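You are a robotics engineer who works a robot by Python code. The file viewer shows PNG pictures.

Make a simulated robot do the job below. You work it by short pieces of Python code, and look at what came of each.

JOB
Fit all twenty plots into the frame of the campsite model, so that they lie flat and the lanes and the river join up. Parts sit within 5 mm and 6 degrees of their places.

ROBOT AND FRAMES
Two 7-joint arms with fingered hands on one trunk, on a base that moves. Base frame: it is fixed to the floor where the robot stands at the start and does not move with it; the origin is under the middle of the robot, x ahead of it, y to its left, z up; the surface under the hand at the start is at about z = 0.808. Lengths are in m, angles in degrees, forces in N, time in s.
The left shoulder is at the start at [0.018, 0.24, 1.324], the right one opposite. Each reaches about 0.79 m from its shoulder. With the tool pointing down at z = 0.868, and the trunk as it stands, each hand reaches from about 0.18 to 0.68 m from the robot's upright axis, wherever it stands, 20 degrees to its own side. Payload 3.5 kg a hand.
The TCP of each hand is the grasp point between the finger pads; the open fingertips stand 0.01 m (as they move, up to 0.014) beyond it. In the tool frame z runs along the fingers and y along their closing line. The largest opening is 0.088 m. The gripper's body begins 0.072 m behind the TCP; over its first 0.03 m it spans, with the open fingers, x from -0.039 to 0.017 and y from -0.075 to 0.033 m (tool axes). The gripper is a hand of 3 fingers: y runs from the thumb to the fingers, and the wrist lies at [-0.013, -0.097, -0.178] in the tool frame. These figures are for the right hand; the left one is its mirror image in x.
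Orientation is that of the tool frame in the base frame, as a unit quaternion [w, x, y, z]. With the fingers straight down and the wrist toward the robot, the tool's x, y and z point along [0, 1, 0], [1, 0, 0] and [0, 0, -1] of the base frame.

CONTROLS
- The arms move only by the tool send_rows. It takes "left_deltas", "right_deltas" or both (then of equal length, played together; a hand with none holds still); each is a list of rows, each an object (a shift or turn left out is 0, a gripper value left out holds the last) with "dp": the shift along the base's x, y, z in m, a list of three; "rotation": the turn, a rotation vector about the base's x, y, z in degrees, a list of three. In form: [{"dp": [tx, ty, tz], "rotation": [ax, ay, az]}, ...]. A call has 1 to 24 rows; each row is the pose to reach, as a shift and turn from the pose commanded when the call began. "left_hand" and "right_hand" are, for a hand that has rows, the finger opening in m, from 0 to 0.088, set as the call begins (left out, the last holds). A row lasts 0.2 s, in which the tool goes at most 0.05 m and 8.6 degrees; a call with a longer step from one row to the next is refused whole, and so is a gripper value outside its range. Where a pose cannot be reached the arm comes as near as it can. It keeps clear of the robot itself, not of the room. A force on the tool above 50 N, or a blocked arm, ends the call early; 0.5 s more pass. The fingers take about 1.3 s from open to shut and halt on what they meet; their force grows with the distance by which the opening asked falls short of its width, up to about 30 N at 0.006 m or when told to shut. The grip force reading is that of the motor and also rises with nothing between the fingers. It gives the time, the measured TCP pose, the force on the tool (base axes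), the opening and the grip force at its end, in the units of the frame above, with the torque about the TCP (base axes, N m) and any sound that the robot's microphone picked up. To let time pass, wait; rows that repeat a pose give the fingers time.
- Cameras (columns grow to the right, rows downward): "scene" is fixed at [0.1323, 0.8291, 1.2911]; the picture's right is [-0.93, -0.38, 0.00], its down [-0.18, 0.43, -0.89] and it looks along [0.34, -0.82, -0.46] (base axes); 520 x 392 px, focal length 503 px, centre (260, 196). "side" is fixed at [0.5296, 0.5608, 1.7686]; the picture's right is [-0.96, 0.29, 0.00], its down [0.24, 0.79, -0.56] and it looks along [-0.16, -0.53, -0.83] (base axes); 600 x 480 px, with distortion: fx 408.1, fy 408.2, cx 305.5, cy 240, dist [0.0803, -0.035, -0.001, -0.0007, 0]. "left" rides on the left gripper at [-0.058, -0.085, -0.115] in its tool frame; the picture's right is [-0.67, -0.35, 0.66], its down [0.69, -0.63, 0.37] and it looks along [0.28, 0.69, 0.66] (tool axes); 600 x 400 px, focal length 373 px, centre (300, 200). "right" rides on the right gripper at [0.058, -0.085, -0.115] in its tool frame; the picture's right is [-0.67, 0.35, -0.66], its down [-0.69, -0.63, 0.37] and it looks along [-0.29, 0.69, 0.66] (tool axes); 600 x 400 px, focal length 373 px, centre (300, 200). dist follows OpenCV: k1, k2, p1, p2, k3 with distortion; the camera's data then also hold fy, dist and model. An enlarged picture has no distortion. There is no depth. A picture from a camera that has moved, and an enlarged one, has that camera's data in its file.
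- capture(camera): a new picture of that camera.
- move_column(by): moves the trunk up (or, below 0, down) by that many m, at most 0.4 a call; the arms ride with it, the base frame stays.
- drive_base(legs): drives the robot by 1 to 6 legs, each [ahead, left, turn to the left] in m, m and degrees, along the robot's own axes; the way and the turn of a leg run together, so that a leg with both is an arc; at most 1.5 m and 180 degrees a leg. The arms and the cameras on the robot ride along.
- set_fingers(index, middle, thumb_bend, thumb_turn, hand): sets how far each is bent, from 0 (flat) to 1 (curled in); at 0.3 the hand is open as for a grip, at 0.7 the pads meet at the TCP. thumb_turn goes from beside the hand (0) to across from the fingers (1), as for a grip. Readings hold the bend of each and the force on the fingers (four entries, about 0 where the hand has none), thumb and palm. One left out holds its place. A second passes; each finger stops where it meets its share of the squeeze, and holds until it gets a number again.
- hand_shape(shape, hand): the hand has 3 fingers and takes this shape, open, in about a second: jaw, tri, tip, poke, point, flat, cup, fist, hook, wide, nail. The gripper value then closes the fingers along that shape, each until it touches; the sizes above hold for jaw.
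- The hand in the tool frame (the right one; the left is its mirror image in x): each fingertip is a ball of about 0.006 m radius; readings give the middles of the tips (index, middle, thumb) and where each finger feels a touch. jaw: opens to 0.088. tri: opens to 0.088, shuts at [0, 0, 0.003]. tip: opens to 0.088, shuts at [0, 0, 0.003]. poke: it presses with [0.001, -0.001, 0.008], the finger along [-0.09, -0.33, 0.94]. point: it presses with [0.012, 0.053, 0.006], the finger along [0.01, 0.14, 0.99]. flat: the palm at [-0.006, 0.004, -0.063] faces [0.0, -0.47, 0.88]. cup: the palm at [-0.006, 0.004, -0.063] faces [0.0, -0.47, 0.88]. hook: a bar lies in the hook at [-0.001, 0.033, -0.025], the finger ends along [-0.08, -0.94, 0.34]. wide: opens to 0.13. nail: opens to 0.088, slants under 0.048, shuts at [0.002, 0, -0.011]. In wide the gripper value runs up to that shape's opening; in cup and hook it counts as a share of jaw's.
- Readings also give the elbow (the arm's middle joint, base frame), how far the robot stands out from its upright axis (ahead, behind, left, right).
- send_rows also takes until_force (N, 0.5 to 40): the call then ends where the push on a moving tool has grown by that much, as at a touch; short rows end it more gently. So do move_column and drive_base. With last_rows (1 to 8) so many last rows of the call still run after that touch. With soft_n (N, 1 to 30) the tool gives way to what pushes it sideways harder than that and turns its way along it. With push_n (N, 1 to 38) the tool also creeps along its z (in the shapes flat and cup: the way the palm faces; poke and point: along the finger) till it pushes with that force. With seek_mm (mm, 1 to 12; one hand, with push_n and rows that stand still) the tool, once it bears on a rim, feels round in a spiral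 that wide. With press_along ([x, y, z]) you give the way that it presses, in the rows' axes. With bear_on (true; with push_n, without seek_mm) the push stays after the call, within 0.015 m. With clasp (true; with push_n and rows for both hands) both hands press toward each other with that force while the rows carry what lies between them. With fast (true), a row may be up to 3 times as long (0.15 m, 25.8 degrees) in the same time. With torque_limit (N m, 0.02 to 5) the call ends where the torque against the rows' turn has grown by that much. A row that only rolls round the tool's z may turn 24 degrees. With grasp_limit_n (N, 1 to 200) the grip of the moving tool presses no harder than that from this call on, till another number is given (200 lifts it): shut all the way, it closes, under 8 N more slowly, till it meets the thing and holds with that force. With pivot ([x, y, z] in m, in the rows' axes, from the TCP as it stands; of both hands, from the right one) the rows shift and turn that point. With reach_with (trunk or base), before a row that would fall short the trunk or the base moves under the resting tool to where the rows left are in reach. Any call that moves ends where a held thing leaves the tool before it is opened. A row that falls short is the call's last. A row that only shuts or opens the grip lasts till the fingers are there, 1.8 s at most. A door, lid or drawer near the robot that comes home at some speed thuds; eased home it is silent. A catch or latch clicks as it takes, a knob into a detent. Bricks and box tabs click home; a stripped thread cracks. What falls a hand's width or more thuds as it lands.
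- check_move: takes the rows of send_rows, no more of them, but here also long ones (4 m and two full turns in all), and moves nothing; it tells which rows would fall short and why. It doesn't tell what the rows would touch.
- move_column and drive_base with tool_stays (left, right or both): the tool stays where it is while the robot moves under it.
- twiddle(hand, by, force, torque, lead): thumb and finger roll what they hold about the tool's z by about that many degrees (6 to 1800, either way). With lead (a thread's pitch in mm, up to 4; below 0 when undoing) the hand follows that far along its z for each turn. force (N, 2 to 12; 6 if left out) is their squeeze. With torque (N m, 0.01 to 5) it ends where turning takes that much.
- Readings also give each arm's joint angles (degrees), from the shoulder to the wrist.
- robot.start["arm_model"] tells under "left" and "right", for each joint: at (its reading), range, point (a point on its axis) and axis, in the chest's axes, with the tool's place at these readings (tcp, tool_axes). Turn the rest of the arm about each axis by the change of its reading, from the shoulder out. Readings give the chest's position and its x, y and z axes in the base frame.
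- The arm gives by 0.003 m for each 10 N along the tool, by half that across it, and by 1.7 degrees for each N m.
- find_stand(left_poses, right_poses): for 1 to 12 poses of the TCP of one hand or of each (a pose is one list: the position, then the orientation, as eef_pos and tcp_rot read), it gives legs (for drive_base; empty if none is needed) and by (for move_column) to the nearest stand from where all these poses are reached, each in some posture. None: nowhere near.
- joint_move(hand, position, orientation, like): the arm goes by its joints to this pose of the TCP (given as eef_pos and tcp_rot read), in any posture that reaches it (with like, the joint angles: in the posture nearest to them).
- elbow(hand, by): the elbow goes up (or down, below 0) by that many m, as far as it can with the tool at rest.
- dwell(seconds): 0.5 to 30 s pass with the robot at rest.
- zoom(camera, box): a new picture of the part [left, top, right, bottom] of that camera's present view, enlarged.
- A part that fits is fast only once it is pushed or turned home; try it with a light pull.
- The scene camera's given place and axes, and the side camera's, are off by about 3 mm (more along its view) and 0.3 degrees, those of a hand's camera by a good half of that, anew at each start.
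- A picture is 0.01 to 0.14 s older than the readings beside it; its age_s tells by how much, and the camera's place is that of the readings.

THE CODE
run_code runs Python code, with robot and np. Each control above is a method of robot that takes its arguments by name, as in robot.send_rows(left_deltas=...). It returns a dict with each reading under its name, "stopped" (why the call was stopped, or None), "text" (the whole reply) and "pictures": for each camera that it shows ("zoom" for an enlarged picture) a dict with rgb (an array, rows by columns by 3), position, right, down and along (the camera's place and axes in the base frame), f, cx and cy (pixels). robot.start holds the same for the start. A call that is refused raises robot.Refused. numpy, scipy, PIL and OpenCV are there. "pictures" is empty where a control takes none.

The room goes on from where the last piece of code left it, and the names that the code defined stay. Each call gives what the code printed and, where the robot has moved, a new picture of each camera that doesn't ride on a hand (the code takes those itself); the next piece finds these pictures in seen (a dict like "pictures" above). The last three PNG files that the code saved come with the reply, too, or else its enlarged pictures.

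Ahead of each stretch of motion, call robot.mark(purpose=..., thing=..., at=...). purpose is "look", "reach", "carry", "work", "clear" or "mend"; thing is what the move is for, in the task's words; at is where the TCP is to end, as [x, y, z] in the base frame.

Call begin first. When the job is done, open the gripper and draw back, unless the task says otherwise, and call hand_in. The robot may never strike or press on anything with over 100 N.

Request:
begin()

```text
The code runs in /workdir/runs/start0.
clock: 0.0
left_eef_pos: [0.3695, 0.1642, 1.0973]
left_tcp_rot: [-0.001, 0.706, 0.708, 0.0]
left_force: [0.3, -0.4, -0.4]
left_moment: [0.0, -0.01, 0.02]
left_finger_gap: 0.0877
left_grasp_force: 0.2
left_shape: jaw
left_bend: [0.3, 0.3, 0.3, 0.97]
left_finger forces: [0.0, 0.0, 0.0, 0.0, 0.0, 0.0]
left_fingertips: [[-0.0046, 0.0488, 0.0017], [0.01, 0.0504, 0.0027], [-0.0003, -0.0499, 0.0006]]
left_joint angles: [14.9, -5.1, -8.3, 137.6, 53.7, -153.6, 69.6]
left_elbow: [0.1144, 0.2053, 1.0407]
right_eef_pos: [0.3924, -0.1047, 1.0503]
right_tcp_rot: [-0.001, 0.707, 0.707, 0.0]
right_force: [0.7, -0.5, 0.7]
right_moment: [-0.04, 0.03, -0.03]
right_finger_gap: 0.0873
right_grasp_force: 0.0
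right_shape: jaw
right_bend: [0.3, 0.3, 0.3, 0.97]
right_finger forces: [0.1, 0.0, 0.0, 0.0, 0.2, 0.0]
right_fingertips: [[0.0049, 0.0485, 0.002], [-0.0092, 0.0493, 0.0029], [0.0002, -0.0496, 0.0012]]
right_joint angles: [12.8, -3.5, -20.4, 126.4, 33.6, -130.7, 64.7]
right_elbow: [0.1016, -0.2063, 1.0345]
trunk travel left (down, up): [-0.397, 0.058]
robot x, y, heading: [-0.002, -0.0011, 0.0]
stands out: [0.455, 0.23, 0.302, 0.3]
chest position: [-0.026, -0.0, 1.3232]
chest axes: [[0.9999, 0.0, -0.0113], [0.0, 1.0, -0.0001], [0.0113, 0.0001, 0.9999]]
at 0 s; pictures: scene, side
```

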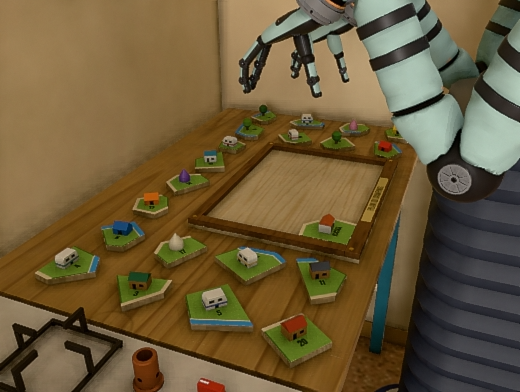

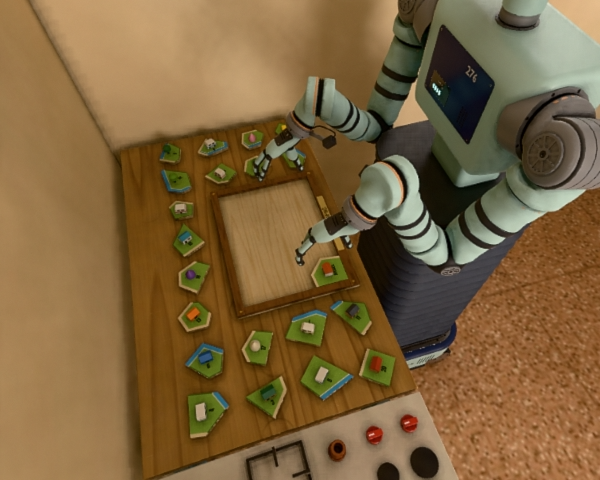

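```python
import numpy as np, cv2
from PIL import Image
print(robot.start.keys())
for k,v in robot.start['pictures'].items():
    print(k, {a:b for a,b in v.items() if a!='rgb'})
print(robot.start['arm_model'])
L=robot.capture(camera='left'); R=robot.capture(camera='right')
for r in (L,R):
    for k,v in r['pictures'].items():
        print(k, {a:b for a,b in v.items() if a!='rgb'})
        Image.fromarray(v['rgb']).resize((1200,800),Image.LANCZOS).save(k+'0.png')
z=robot.zoom(camera='side',box=[130,110,430,450])
print(z['text'])
v=z['pictures']['zoom']; print(v['rgb'].shape,{a:b for a,b in v.items() if a!='rgb'})
Image.fromarray(v['rgb']).save('z0.png')
```

```text
dict_keys(['stopped', 'text', 'clock', 'left_eef_pos', 'left_tcp_rot', 'left_force', 'left_moment', 'left_finger_gap', 'left_grasp_force', 'left_shape', 'left_bend', 'left_finger forces', 'left_fingertips', 'left_joint angles', 'left_elbow', 'right_eef_pos', 'right_tcp_rot', 'right_force', 'right_moment', 'right_finger_gap', 'right_grasp_force', 'right_shape', 'right_bend', 'right_finger forces', 'right_fingertips', 'right_joint angles', 'right_elbow', 'trunk travel left (down, up)', 'robot x, y, heading', 'stands out', 'chest position', 'chest axes', 'pictures', 'arm_model'])
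scene {'position': array([0.1323, 0.8291, 1.2911]), 'right': array([-0.9252, -0.3794,  0.    ]), 'down': array([-0.1756,  0.4283, -0.8864]), 'along': array([ 0.3363, -0.8201, -0.4629]), 'f': 502.8, 'cx': 260.0, 'cy': 196.0, 'age_s': 0.116}
right {'position': array([ 0.3078, -0.0457,  1.1669]), 'right': array([ 0.3505, -0.6682,  0.6562]), 'down': array([-0.6285, -0.6873, -0.3641]), 'along': array([ 0.6943, -0.2849, -0.6609]), 'f': 372.6, 'cx': 300.0, 'cy': 200.0, 'age_s': 0.031}
left {'position': array([0.2866, 0.1054, 1.2131]), 'right': array([-0.3485, -0.6696, -0.6559]), 'down': array([-0.6312,  0.685 , -0.3639]), 'along': array([ 0.6929,  0.2872, -0.6614]), 'f': 372.6, 'cx': 300.0, 'cy': 200.0, 'age_s': 0.045}
side {'position': array([0.5296, 0.5608, 1.7686]), 'right': array([-0.9571,  0.2897,  0.    ]), 'down': array([ 0.2405,  0.7945, -0.5576]), 'along': array([-0.1615, -0.5336, -0.8301]), 'f': 408.1, 'cx': 305.5, 'cy': 240.0, 'fy': 408.2, 'dist': array([ 0.0803, -0.035 , -0.001 , -0.0007,  0.    ]), 'model': 'radial', 'age_s': 0.089}
{'left': {'at': [14.87, -5.09, -8.32, 137.63, 53.66, -153.64, 69.65], 'range': [[-66.0, 170.0], [-23.0, 147.0], [-147.0, 147.0], [2.0, 144.0], [-164.0, 164.0], [-164.0, 164.0], [-172.0, 172.0]], 'point': [[0.0385, 0.1729, 0.0012], [0.0436, 0.2401, 0.0018], [0.0651, 0.2312, -0.0854], [0.1426, 0.2043, -0.2818], [0.2093, 0.1909, -0.2141], [0.2985, 0.1763, -0.042], [0.332, 0.1763, -0.0856]], 'axis': [[0.0003, -0.9553, -0.2956], [0.9662, -0.0758, 0.2462], [-0.2385, 0.0977, 0.9662], [-0.2361, -0.9709, 0.0399], [-0.4586, 0.0752, -0.8855], [-0.9481, -0.302, -0.0994], [-0.6103, -0.0012, 0.7922]], 'slides': [False, False, False, False, False, False, False], 'tcp': [0.3972, 0.1638, -0.2188], 'tool_axes': [[-0.0009, 1.0, 0.0008], [1.0, 0.0009, 0.0106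], [0.0106, 0.0008, -0.9999]]}, 'right': {'at': [12.85, -3.47, -20.37, 126.45, 33.63, -130.67, 64.71], 'range': [[-66.0, 170.0], [-23.0, 147.0], [-147.0, 147.0], [2.0, 144.0], [-164.0, 164.0], [-164.0, 164.0], [-172.0, 172.0]], 'point': [[0.0385, -0.1731, 0.0012], [0.0429, -0.2404, 0.0016], [0.0618, -0.2343, -0.0865], [0.1315, -0.2083, -0.2858], [0.2054, -0.1734, -0.2357], [0.3199, -0.1173, -0.0889], [0.3535, -0.1173, -0.1324]], 'axis': [[-0.0003, -0.9554, 0.2954], [-0.9747, -0.0657, -0.2135], [0.2092, 0.0675, -0.9755], [0.4128, -0.9104, 0.0256], [0.5888, 0.2882, 0.7551], [0.9254, -0.37, 0.082], [0.6107, -0.0001, -0.7919]], 'slides': [False, False, False, False, False, False, False], 'tcp': [0.4187, -0.1047, -0.2656], 'tool_axes': [[0.0001, 1.0, 0.0], [0.9999, -0.0001, 0.0111], [0.0111, 0.0, -0.9999]]}}
left {'position': array([0.2866, 0.1054, 1.2131]), 'right': array([-0.3485, -0.6696, -0.6559]), 'down': array([-0.6312,  0.685 , -0.3639]), 'along': array([ 0.6929,  0.2872, -0.6614]), 'f': 372.6, 'cx': 300.0, 'cy': 200.0, 'age_s': 0.045}
right {'position': array([ 0.3078, -0.0457,  1.1669]), 'right': array([ 0.3505, -0.6682,  0.6562]), 'down': array([-0.6285, -0.6873, -0.3641]), 'along': array([ 0.6943, -0.2849, -0.6609]), 'f': 372.6, 'cx': 300.0, 'cy': 200.0, 'age_s': 0.031}
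1.43 times; it has an f, cx and cy of its own
(479, 600, 3) {'position': array([0.5296, 0.5608, 1.7686]), 'right': array([-0.9571,  0.2897,  0.    ]), 'down': array([ 0.2405,  0.7945, -0.5576]), 'along': array([-0.1615, -0.5336, -0.8301]), 'f': 582.8, 'cx': 335.1, 'cy': 183.8, 'age_s': 0.089}
at 0 s; pictures: left0.png, right0.png, z0.png
```

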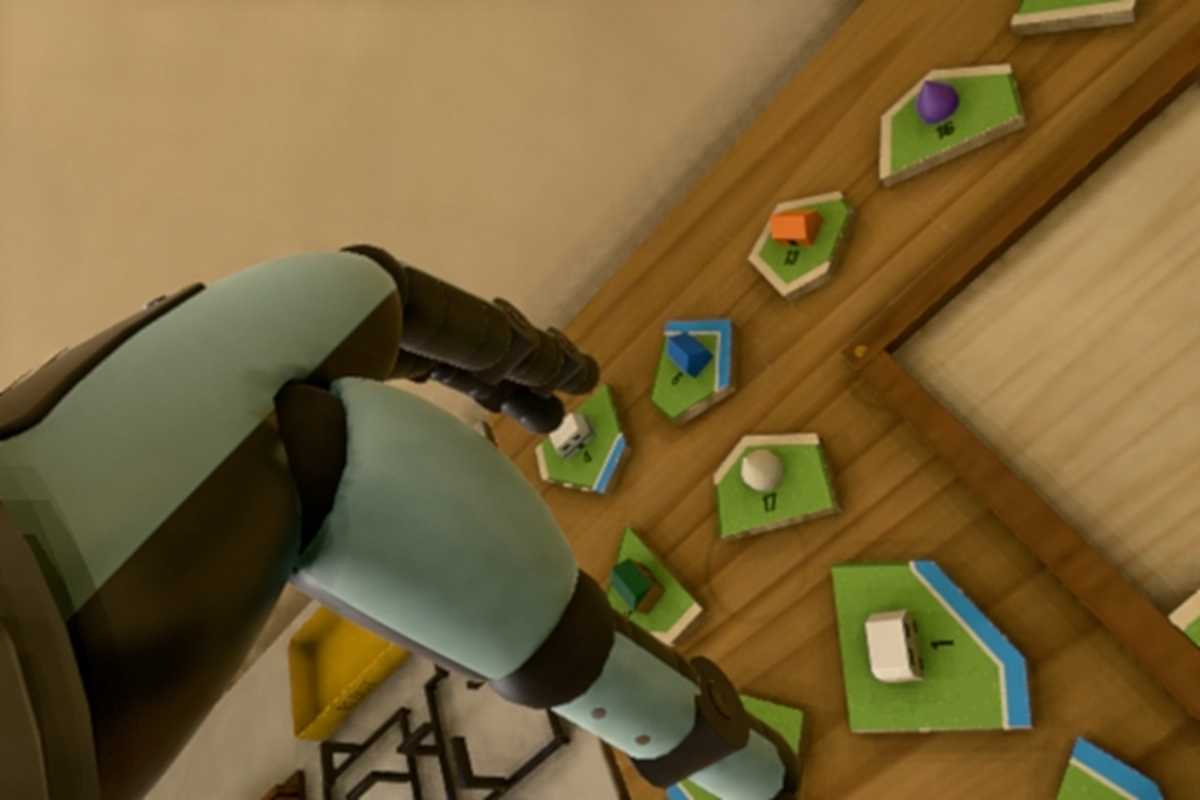

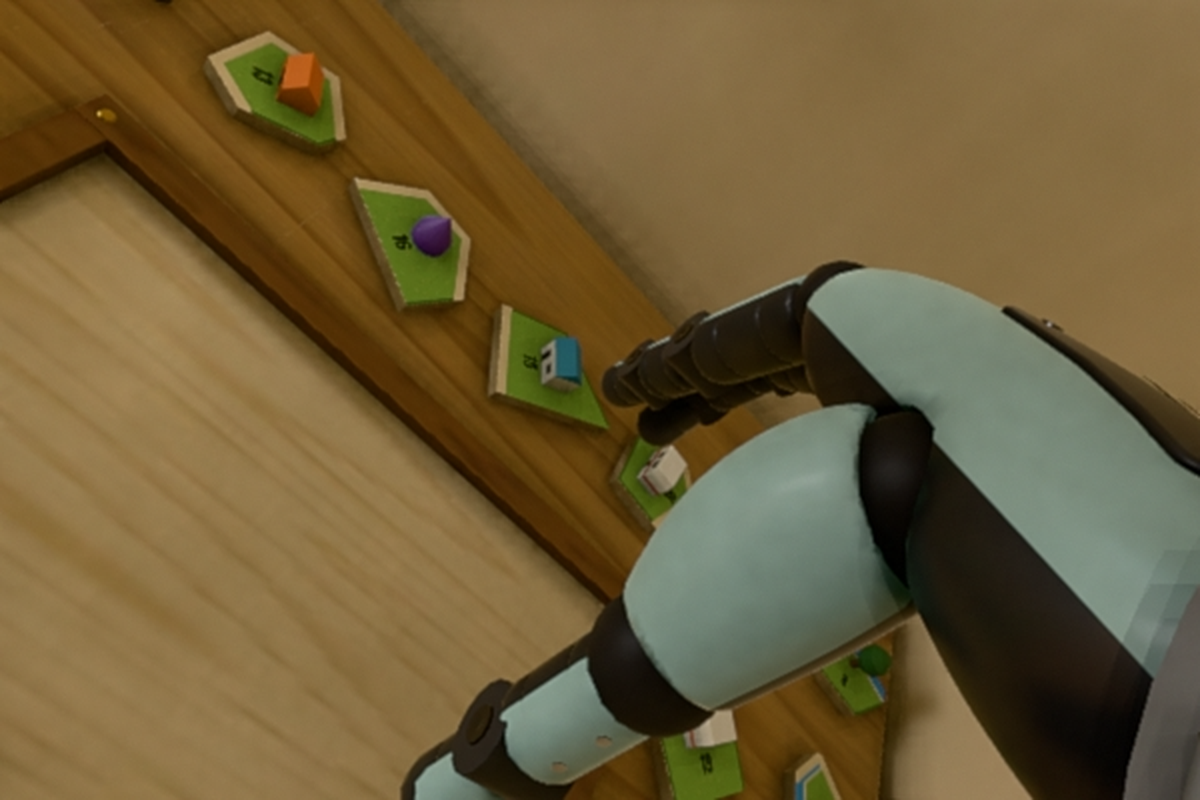

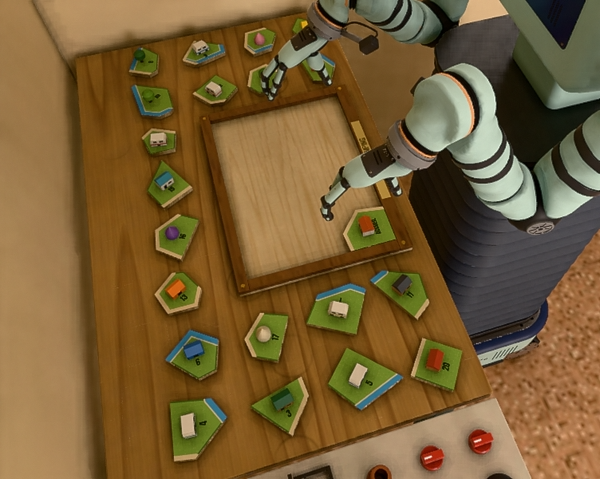

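```python
import pickle, time
def proj(p, P):
    P=np.asarray(P,float); d=P-p['position']
    x=d@p['right']; y=d@p['down']; z=d@p['along']
    x=x/z; y=y/z
    if 'dist' in p and p.get('dist') is not None:
        k1,k2,p1,p2,k3=p['dist']; r2=x*x+y*y; s=1+k1*r2+k2*r2*r2+k3*r2**3
        x,y=x*s+2*p1*x*y+p2*(r2+2*x*x), y*s+p1*(r2+2*y*y)+2*p2*x*y
    return np.stack([p['f']*x+p['cx'], p.get('fy',p['f'])*y+p['cy']],-1)
def ray(p,uv):
    uv=np.asarray(uv,float)
    x=(uv[...,0]-p['cx'])/p['f']; y=(uv[...,1]-p['cy'])/p.get('fy',p['f'])
    d=x[...,None]*p['right']+y[...,None]*p['down']+p['along']
    return d
def back(p,uv,z):
    d=ray(p,uv); t=(z-p['position'][2])/d[...,2]
    return p['position']+t[...,None]*d
def zoom(cam,box):
    return robot.zoom(camera=cam,box=[float(b) for b in box])['pictures']['zoom']
t0=time.time()
tiles={'side':[],'scene':[]}
for y in range(110,430,60):
    for x in range(140,400,75):
        tiles['side'].append(zoom('side',[x,y,x+100,y+80]))
for y in range(90,350,50):
    for x in range(20,400,65):
        if (y<150 and x<140): continue
        tiles['scene'].append(zoom('scene',[x,y,x+86.6,y+65.3]))
print(time.time()-t0, len(tiles['side']),len(tiles['scene']))
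v=tiles['side'][5]; print(v['rgb'].shape,{a:b for a,b in v.items() if a!='rgb'})
def ortho(ts,z,x0,x1,y0,y1,res=0.0005,off=0.5):
    # picture: up = +x, left = +y
    xs=np.arange(x1,x0,-res); ys=np.arange(y1,y0,-res)
    X,Y=np.meshgrid(xs,ys,indexing='ij')
    P=np.stack([X,Y,np.full_like(X,z)],-1)
    acc=np.zeros(X.shape+(3,),np.float32); W=np.zeros(X.shape,np.float32)
    for p in ts:
        uv=proj(p,P).astype(np.float32)-off
        h,w=p['rgb'].shape[:2]
        wt=np.minimum(np.minimum(uv[...,0],w-1-uv[...,0]),np.minimum(uv[...,1],h-1-uv[...,1]))
        wt=np.clip(wt,0,60)**2*(((P-p['position'])@p['along'])>0)
        if wt.max()==0: continue
        im=cv2.remap(p['rgb'],uv[...,0],uv[...,1],cv2.INTER_CUBIC).astype(np.float32)
        acc+=im*wt[...,None]; W+=wt
    return (acc/np.maximum(W,1e-6)[...,None]).clip(0,255).astype(np.uint8)
o1=ortho(tiles['side'],0.818,0.15,0.75,-0.5,0.5,0.0006)
o2=ortho(tiles['scene'],0.818,0.15,0.75,-0.5,0.5,0.0006)
Image.fromarray(o1).save('o1.png'); Image.fromarray(o2).save('o2.png')
```

```text
Traceback (most recent call last):
  File "code2", line 25, in <module>
    tiles['side'].append(zoom('side',[x,y,x+100,y+80]))
                         ~~~~^^^^^^^^^^^^^^^^^^^^^^^^^
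  File "code2", line 20, in zoom
    return robot.zoom(camera=cam,box=[float(b) for b in box])['pictures']['zoom']
           ~~~~~~~~~~^^^^^^^^^^^^^^^^^^^^^^^^^^^^^^^^^^^^^^^^
Refused: 490.0 is not a number from 0 to 480
at 0 s; pictures: 022_zoom.png, 023_zoom.png, 024_zoom.png
```

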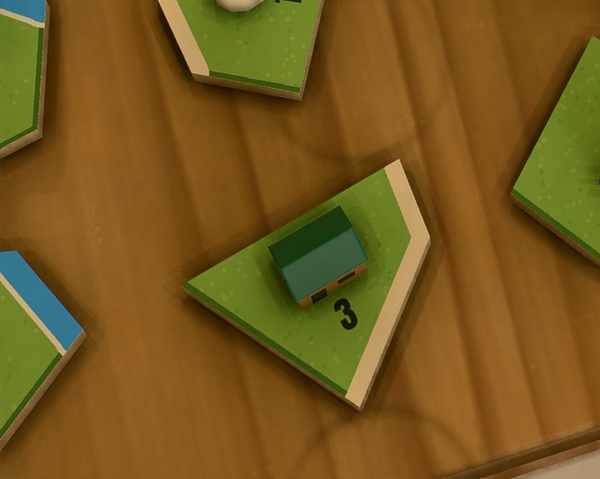

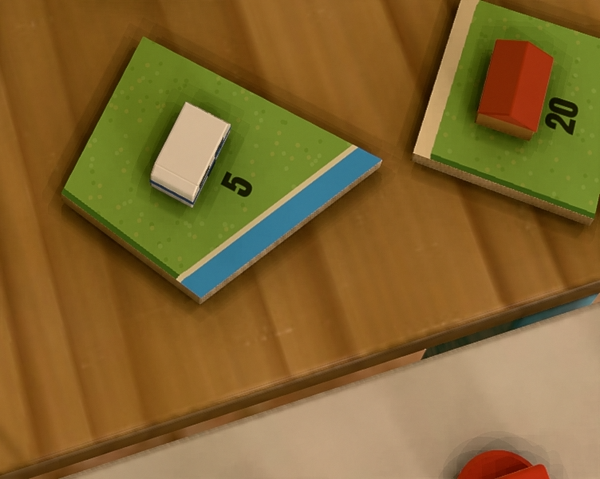

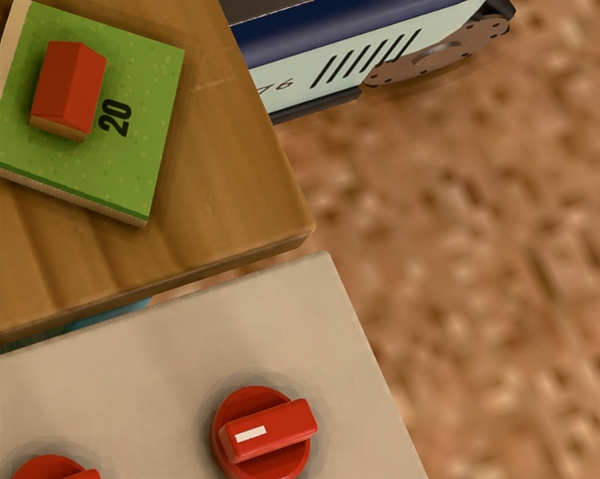

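```python
t0=time.time()
for x in range(140,400,75):
    tiles['side'].append(zoom('side',[x,400,x+100,480]))
for y in range(90,330,50):
    for x in range(20,400,65):
        if (y<150 and x<140): continue
        tiles['scene'].append(zoom('scene',[x,y,x+86.6,y+65.3]))
for x in range(215,350,65): tiles['scene'].append(zoom('scene',[x,325,x+86.6,325+65.3]))
print(time.time()-t0, len(tiles['side']),len(tiles['scene']))
v=tiles['side'][5]; print(v['rgb'].shape,{a:b for a,b in v.items() if a!='rgb'})
def ortho(ts,z,x0,x1,y0,y1,res=0.0005,off=0.5):
    # picture: up = +x, left = +y
    xs=x1-res*np.arange(int(round((x1-x0)/res))); ys=y1-res*np.arange(int(round((y1-y0)/res)))
    X,Y=np.meshgrid(xs,ys,indexing='ij')
    P=np.stack([X,Y,np.full_like(X,z)],-1)
    acc=np.zeros(X.shape+(3,),np.float32); W=np.zeros(X.shape,np.float32)
    for p in ts:
        uv=proj(p,P).astype(np.float32)-off
        h,w=p['rgb'].shape[:2]
        wt=np.minimum(np.minimum(uv[...,0],w-1-uv[...,0]),np.minimum(uv[...,1],h-1-uv[...,1]))
        wt=np.clip(wt,0,60)**2*(((P-p['position'])@p['along'])>0)
        if wt.max()==0: continue
        im=cv2.remap(p['rgb'],uv[...,0],uv[...,1],cv2.INTER_CUBIC).astype(np.float32)
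        acc+=im*wt[...,None]; W+=wt
    return (acc/np.maximum(W,1e-6)[...,None]).clip(0,255).astype(np.uint8)
o1=ortho(tiles['side'],0.818,0.15,0.75,-0.5,0.5,0.0006)
o2=ortho(tiles['scene'],0.818,0.15,0.75,-0.5,0.5,0.0006)
Image.fromarray(o1).save('o1.png'); Image.fromarray(o2).save('o2.png')
```

```text
12.255156755447388 24 29
(479, 600, 3) {'position': array([0.5296, 0.5608, 1.7686]), 'right': array([-0.9571,  0.2897,  0.    ]), 'down': array([ 0.2405,  0.7945, -0.5576]), 'along': array([-0.1615, -0.5336, -0.8301]), 'f': 2449.7, 'cx': 541.9, 'cy': 418.8, 'age_s': 0.089}
at 0 s; pictures: o1.png, o2.png
```

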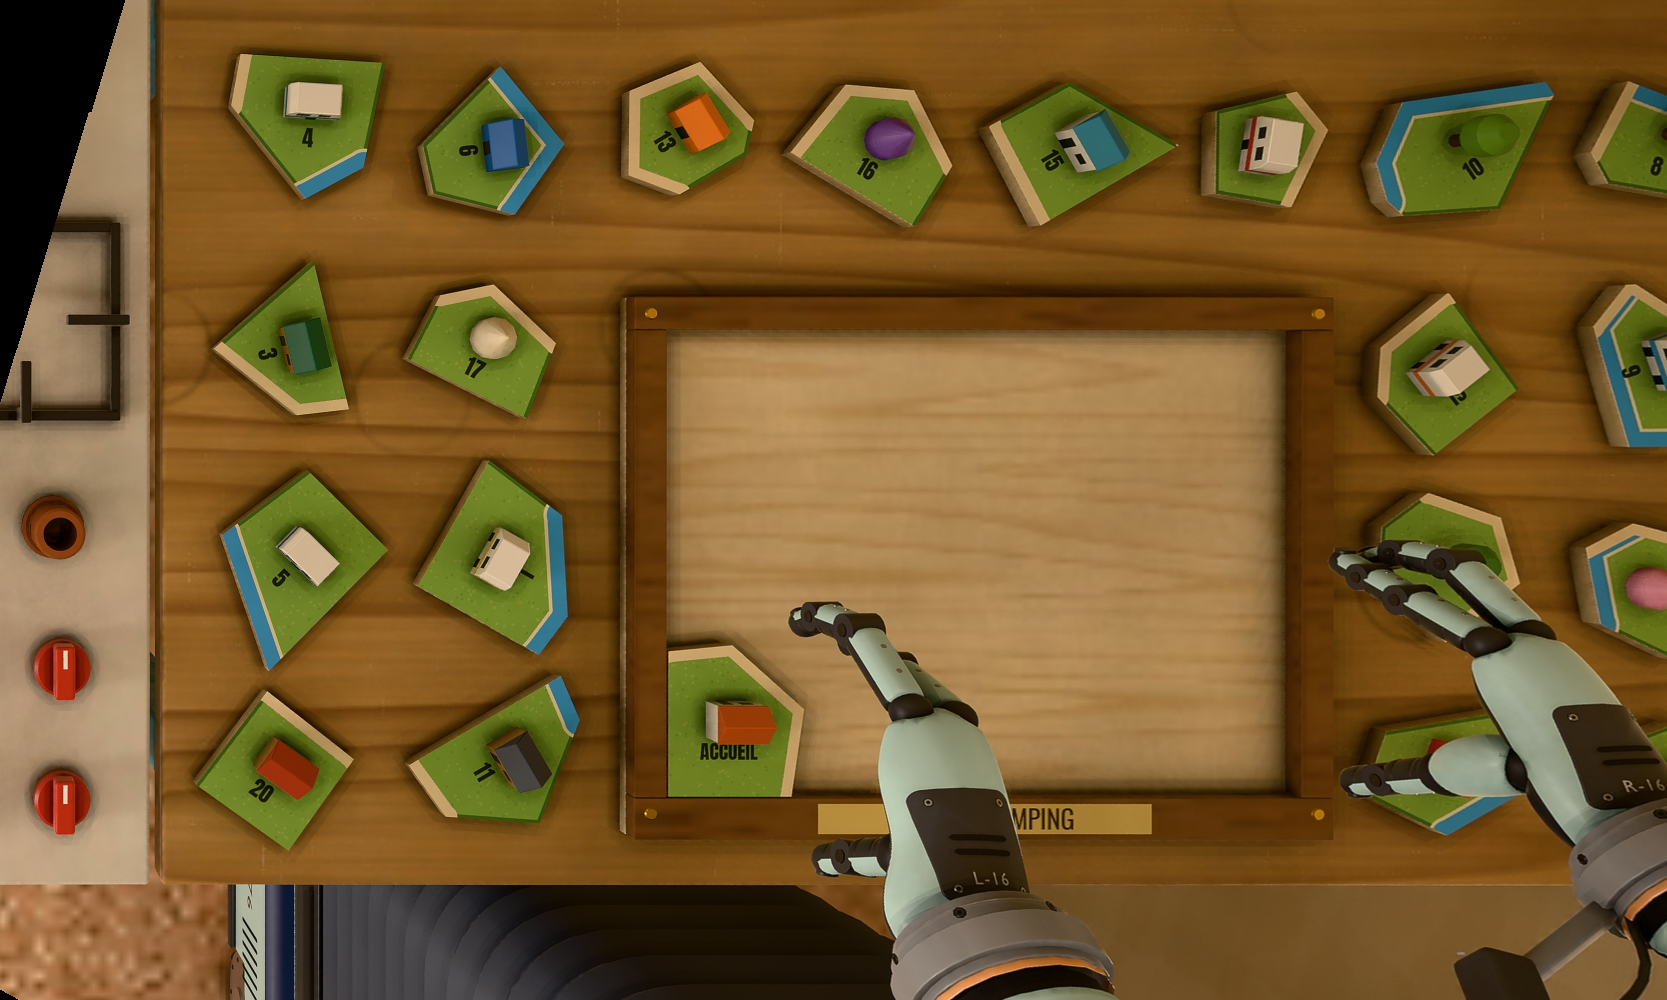

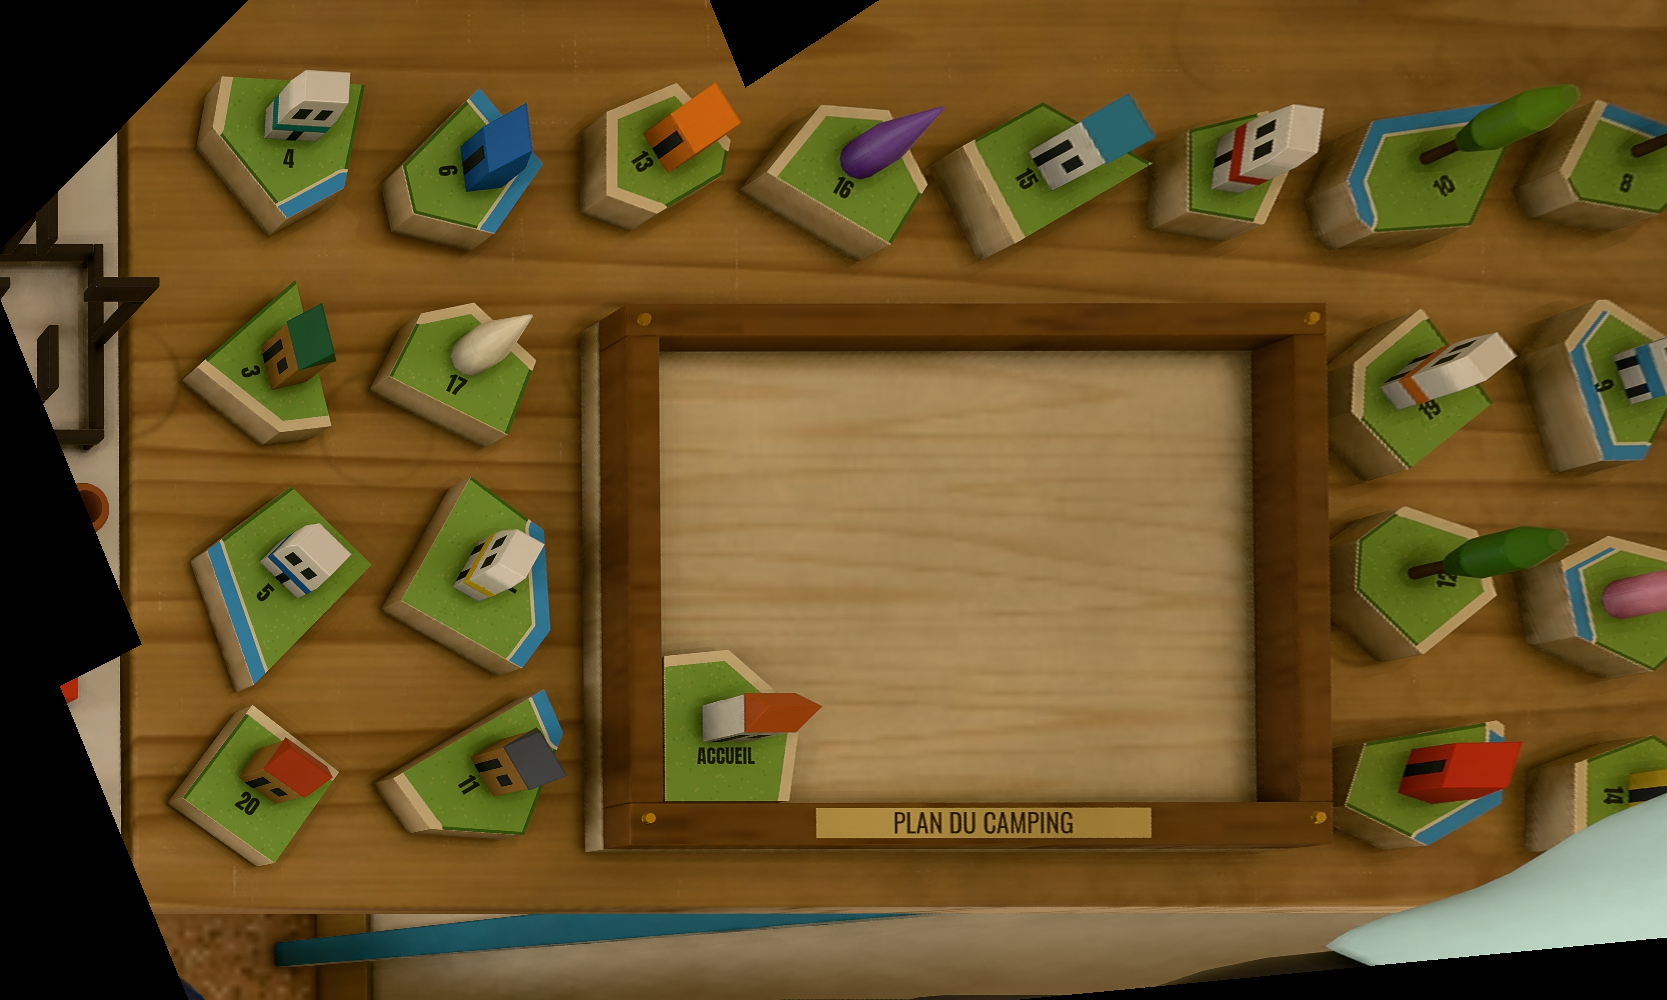

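```python
o1=ortho(tiles['side'],0.815,0.18,0.78,-0.68,0.0,0.0005)
o2=ortho(tiles['scene'],0.815,0.18,0.78,-0.68,0.0,0.0005)
Image.fromarray(o1).save('o1.png'); Image.fromarray(o2).save('o2.png')
```

```text
at 0 s; pictures: o1.png, o2.png
```

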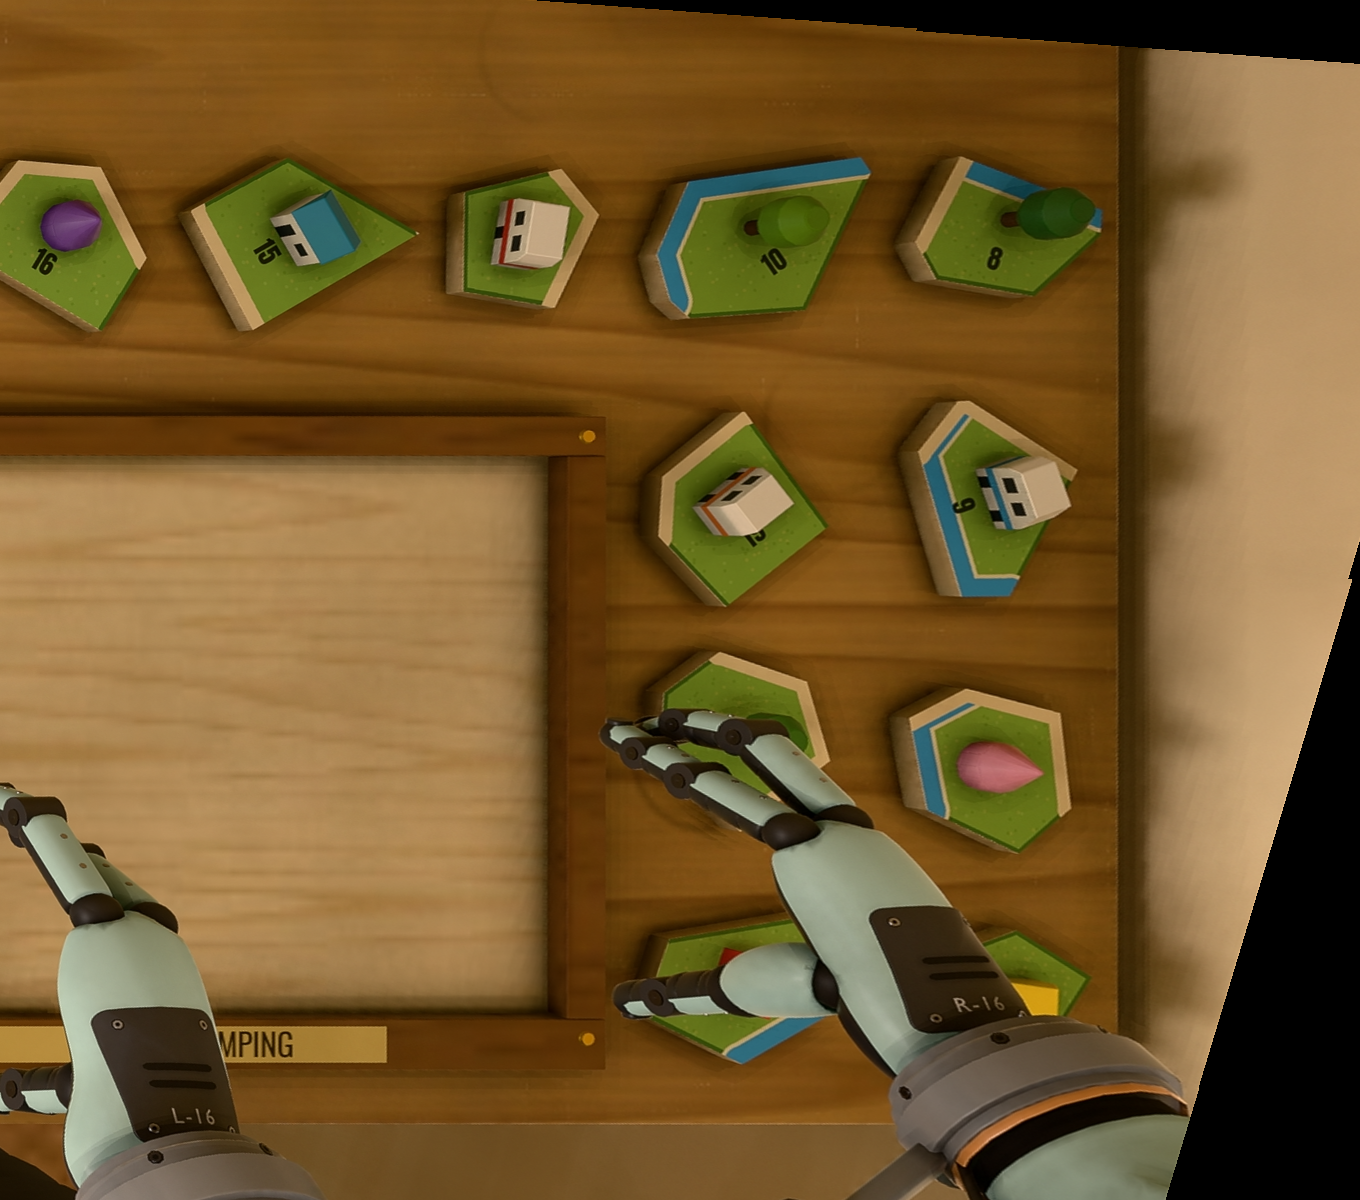

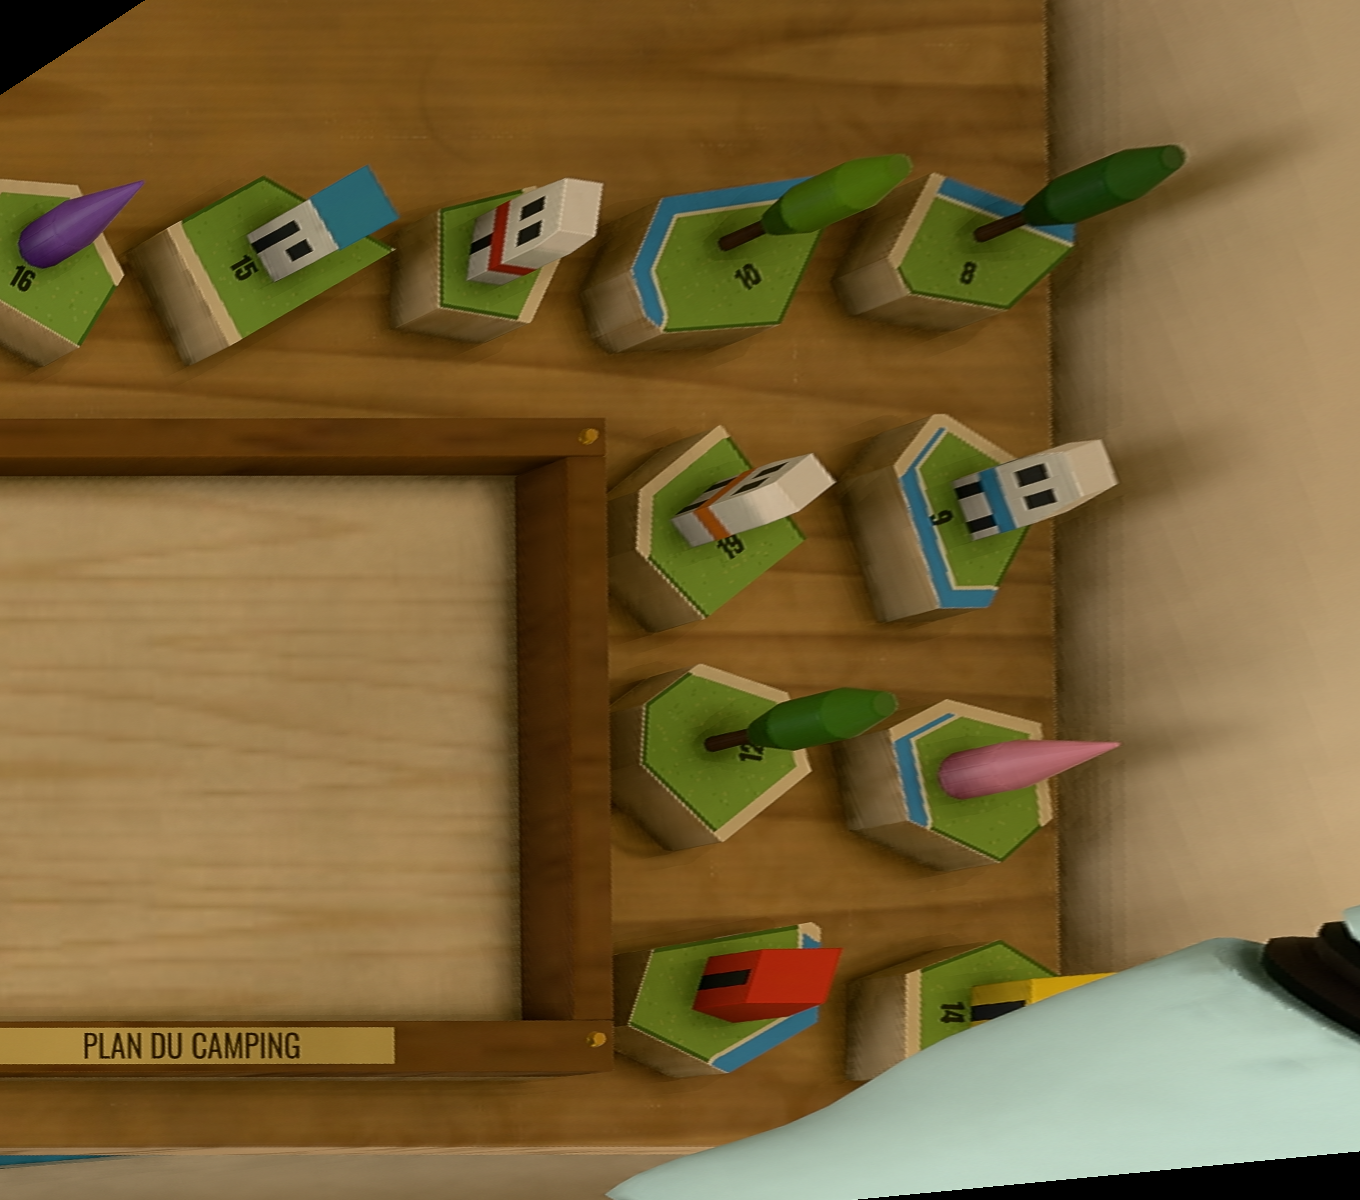

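```python
for cam in ('left','right'):
    tiles[cam]=[]
    for y in (0,90,180,266):
        for x in (0,133,266,400):
            tiles[cam].append(zoom(cam,[x,y,x+200,y+133.3]))
pickle.dump(tiles,open('tiles0.pkl','wb'))
o1=ortho(tiles['left'],0.806,0.18,0.78,-0.3,0.5,0.0005)
o2=ortho(tiles['right'],0.806,0.18,0.78,-0.6,0.25,0.0005)
Image.fromarray(o1).save('o1.png'); Image.fromarray(o2).save('o2.png')
```

```text
at 0 s; pictures: o1.png, o2.png
```

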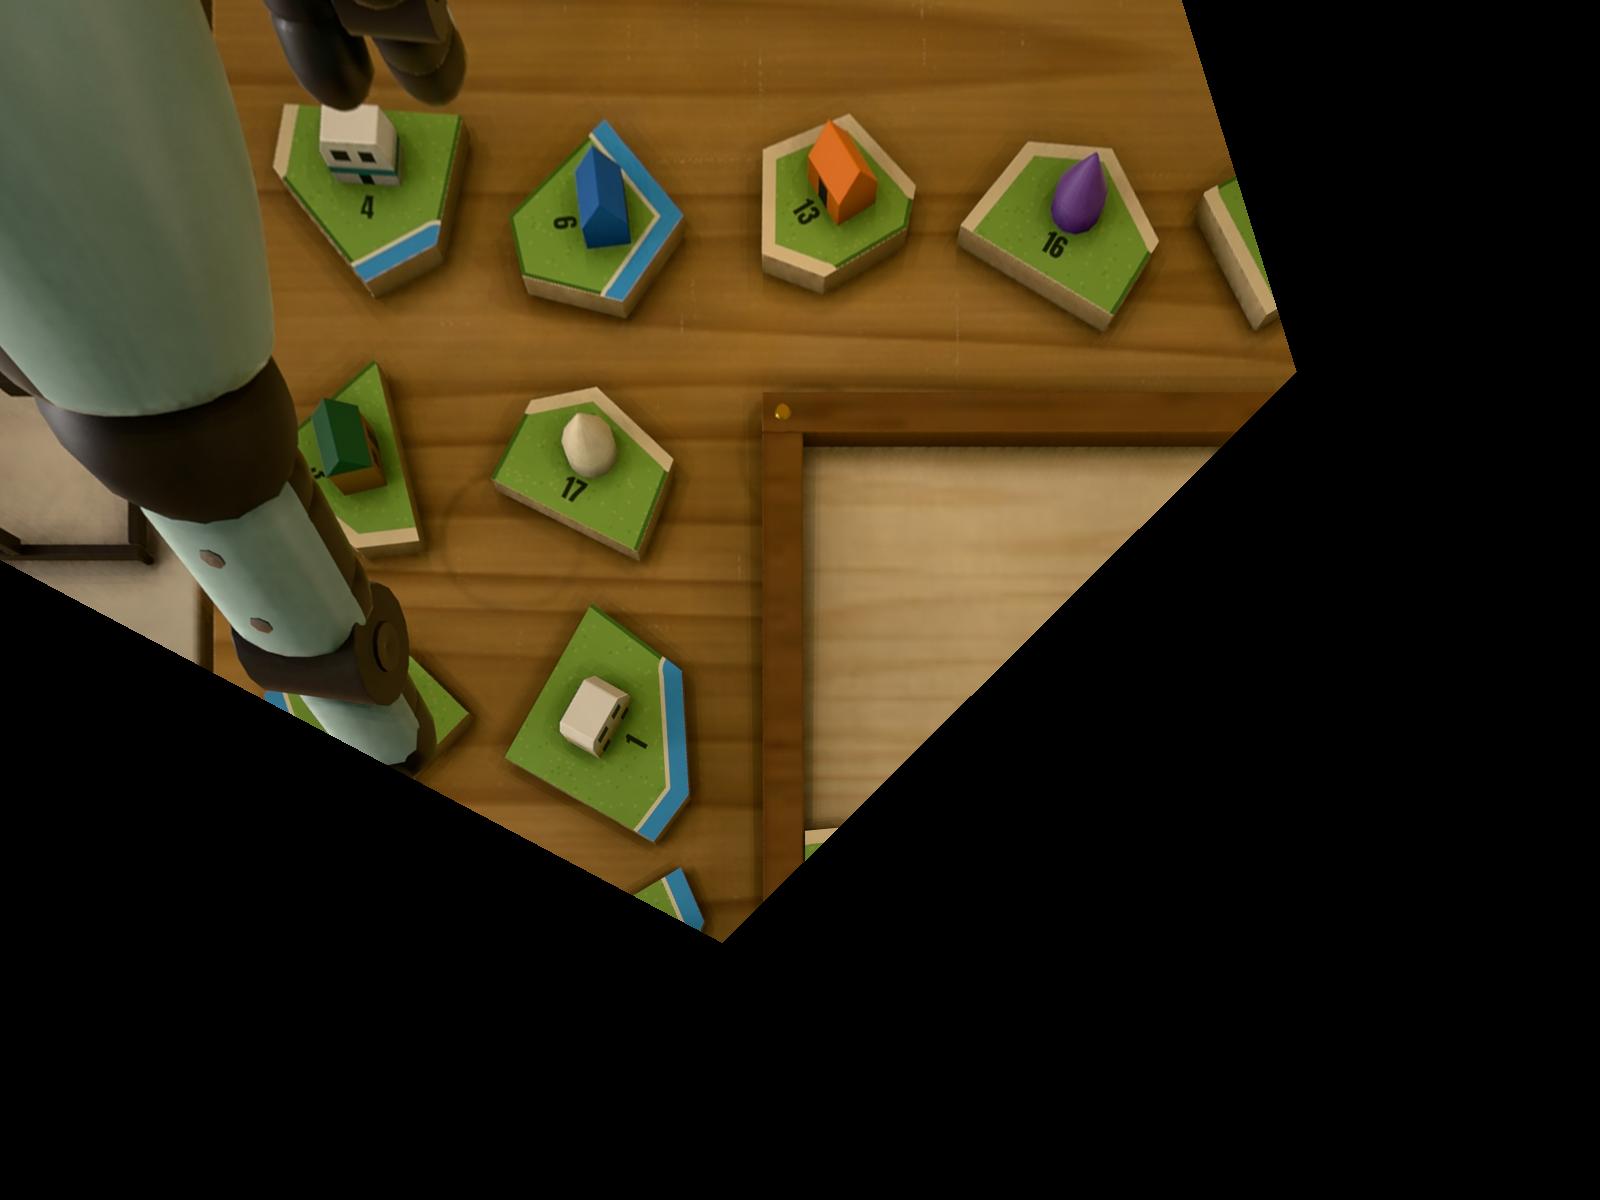

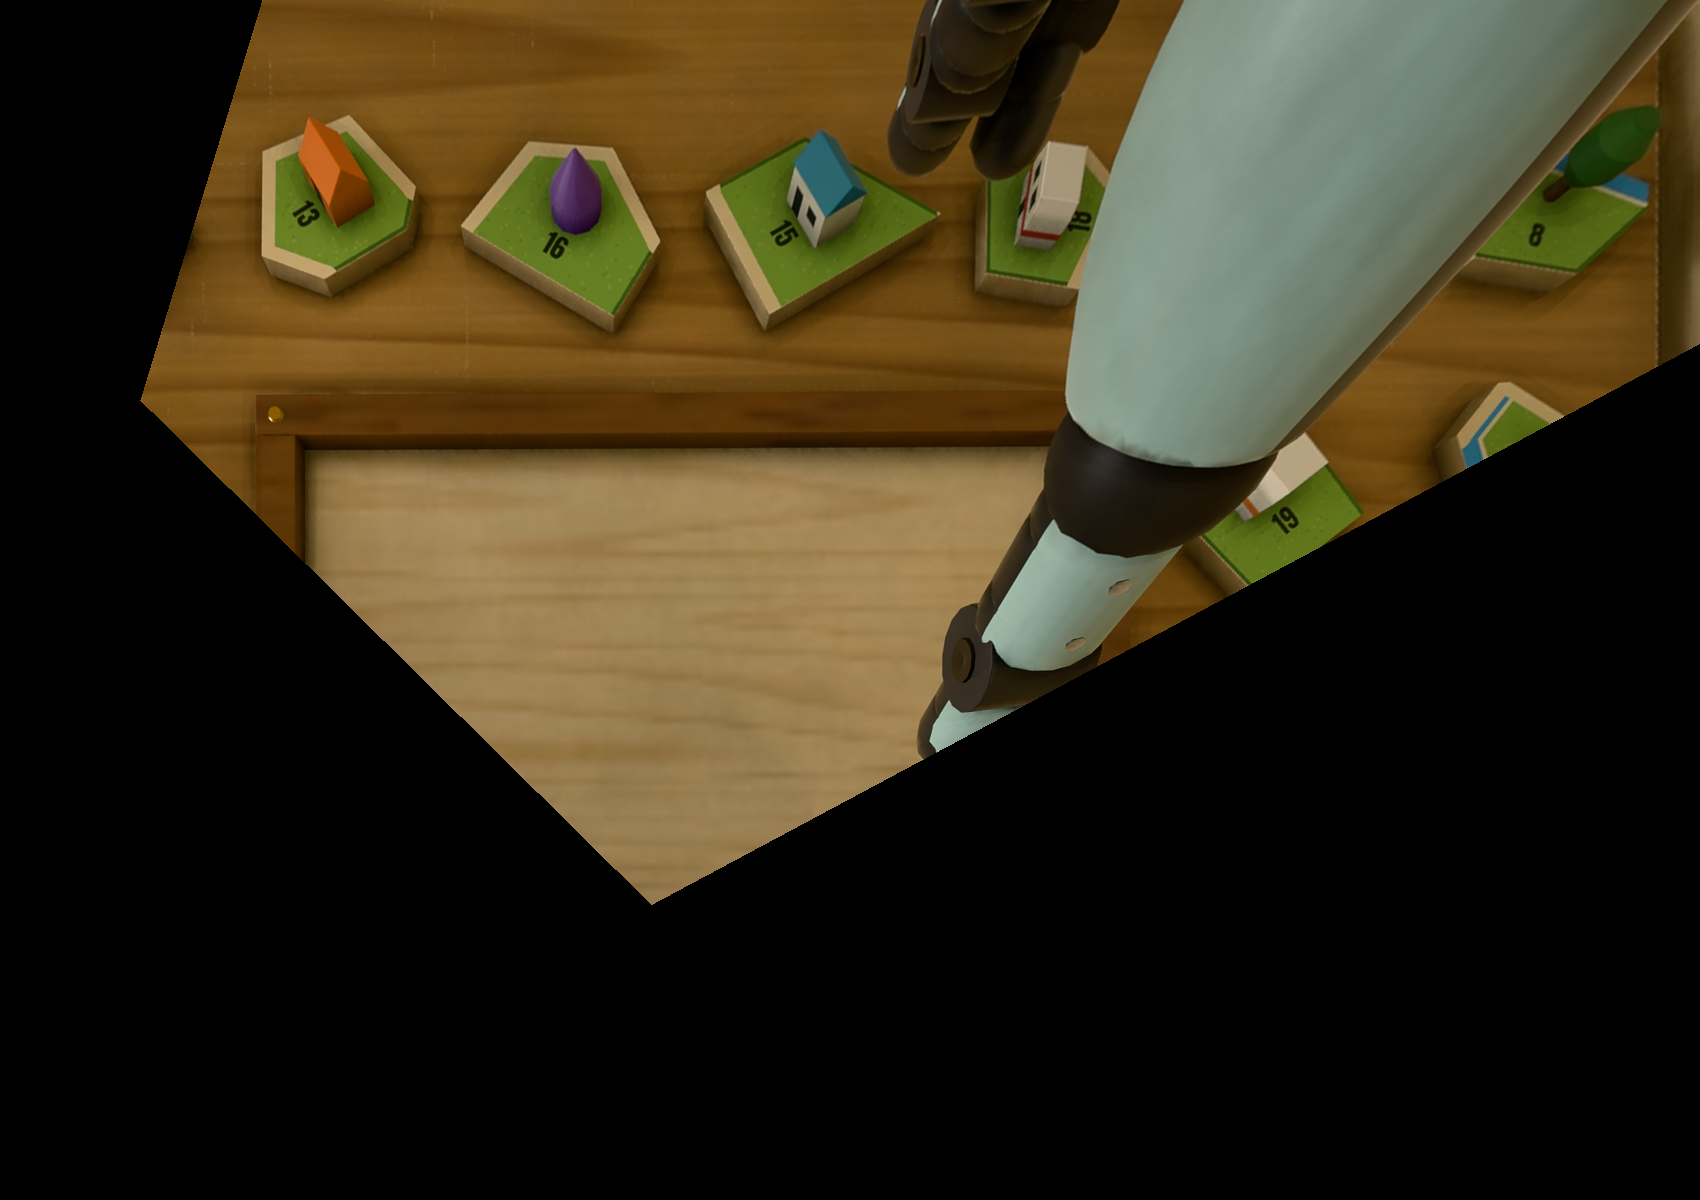

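```python
def P1(pts,z0=0.818,z1=0.806,cam='side'):  # from first top view
    P=np.array([[0.75-0.0006*v,0.5-0.0006*u,z0] for u,v in pts]); c=tiles[cam][0]['position']
    return (c+(P-c)*((z1-c[2])/(z0-c[2])))[:,:2]
def P2(pts,z0=0.815,z1=0.806,cam='side'):
    P=np.array([[0.78-0.0005*v,0.0-0.0005*u,z0] for u,v in pts]); c=tiles[cam][0]['position']
    return (c+(P-c)*((z1-c[2])/(z0-c[2])))[:,:2]
poly={}
poly[4]=P1([(240,54),(383,63),(366,166),(304,199),(232,106)])
poly[6]=P1([(500,67),(564,144),(514,214),(432,194),(422,146)])
poly[13]=P1([(628,92),(700,62),(754,124),(746,160),(681,194),(628,175)])
poly[16]=P1([(790,153),(846,85),(915,90),(952,167),(914,226)])
poly[15]=P1([(990,126),(1070,84),(1178,145),(1040,225)])
poly[18]=P2([(462,193),(562,169),(599,214),(553,307),(461,292)])
poly[10]=P2([(686,182),(862,157),(871,176),(806,309),(682,316),(657,257)])
poly[8]=P2([(960,156),(1101,209),(1102,230),(1034,294),(934,282),(914,250)])
poly[3]=P1([(315,262),(348,409),(298,415),(215,347)])
poly[17]=P1([(438,295),(493,284),(556,345),(528,418),(407,357)])
poly[5]=P1([(308,469),(388,549),(269,670),(222,533)])
poly[1]=P1([(488,460),(561,511),(568,616),(540,655),(418,584)])
poly[20]=P1([(267,690),(353,760),(290,850),(197,783)])
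poly[11]=P1([(410,766),(561,676),(579,720),(541,823),(448,817)])
poly[19]=P2([(744,411),(829,527),(727,605),(658,539),(661,484)])
poly[9]=P2([(949,402),(970,401),(1078,471),(1011,596),(957,596),(918,453)])
poly[7]=P2([(966,689),(1062,712),(1072,812),(1019,853),(929,812),(911,717)])
poly[12]=P2([(699,664),(788,693),(811,770),(722,841),(640,764),(644,706)],cam='scene')
poly[2]=P2([(650,950),(812,922),(821,930),(815,1026),(727,1073),(628,1026)],cam='scene')
poly[0]=P1([(667,650),(733,645),(804,709),(792,797),(667,797)],z1=0.815)
cen={k:p.mean(0) for k,p in poly.items()}
cen[14]=np.array([0.28,-0.50])
def crop(cam,k,z=0.806,h=0.07,res=0.00035,draw=True,pl=None):
    c=cen[k]; im=ortho(tiles[cam],z,c[0]-h,c[0]+h,c[1]-h,c[1]+h,res).copy()
    pl=poly.get(k) if pl is None else pl
    if draw and pl is not None:
        for i,q in enumerate(pl):
            u=(c[1]+h-q[1])/res; v=(c[0]+h-q[0])/res
            cv2.circle(im,(int(u*16),int(v*16)),32,(255,0,0),1,cv2.LINE_AA,4)
    cv2.putText(im,str(k),(5,25),0,0.8,(255,255,255),2)
    return im
ks=list(range(1,21))
ims=[crop('side' if k not in(2,12) else 'scene',k) for k in ks]
Image.fromarray(np.vstack([np.hstack(ims[i*5:i*5+5]) for i in range(2)])).save('o1.png')
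Image.fromarray(np.vstack([np.hstack(ims[i*5:i*5+5]) for i in range(2,4)])).save('o2.png')
```

```text
at 0 s; pictures: o1.png, o2.png
```

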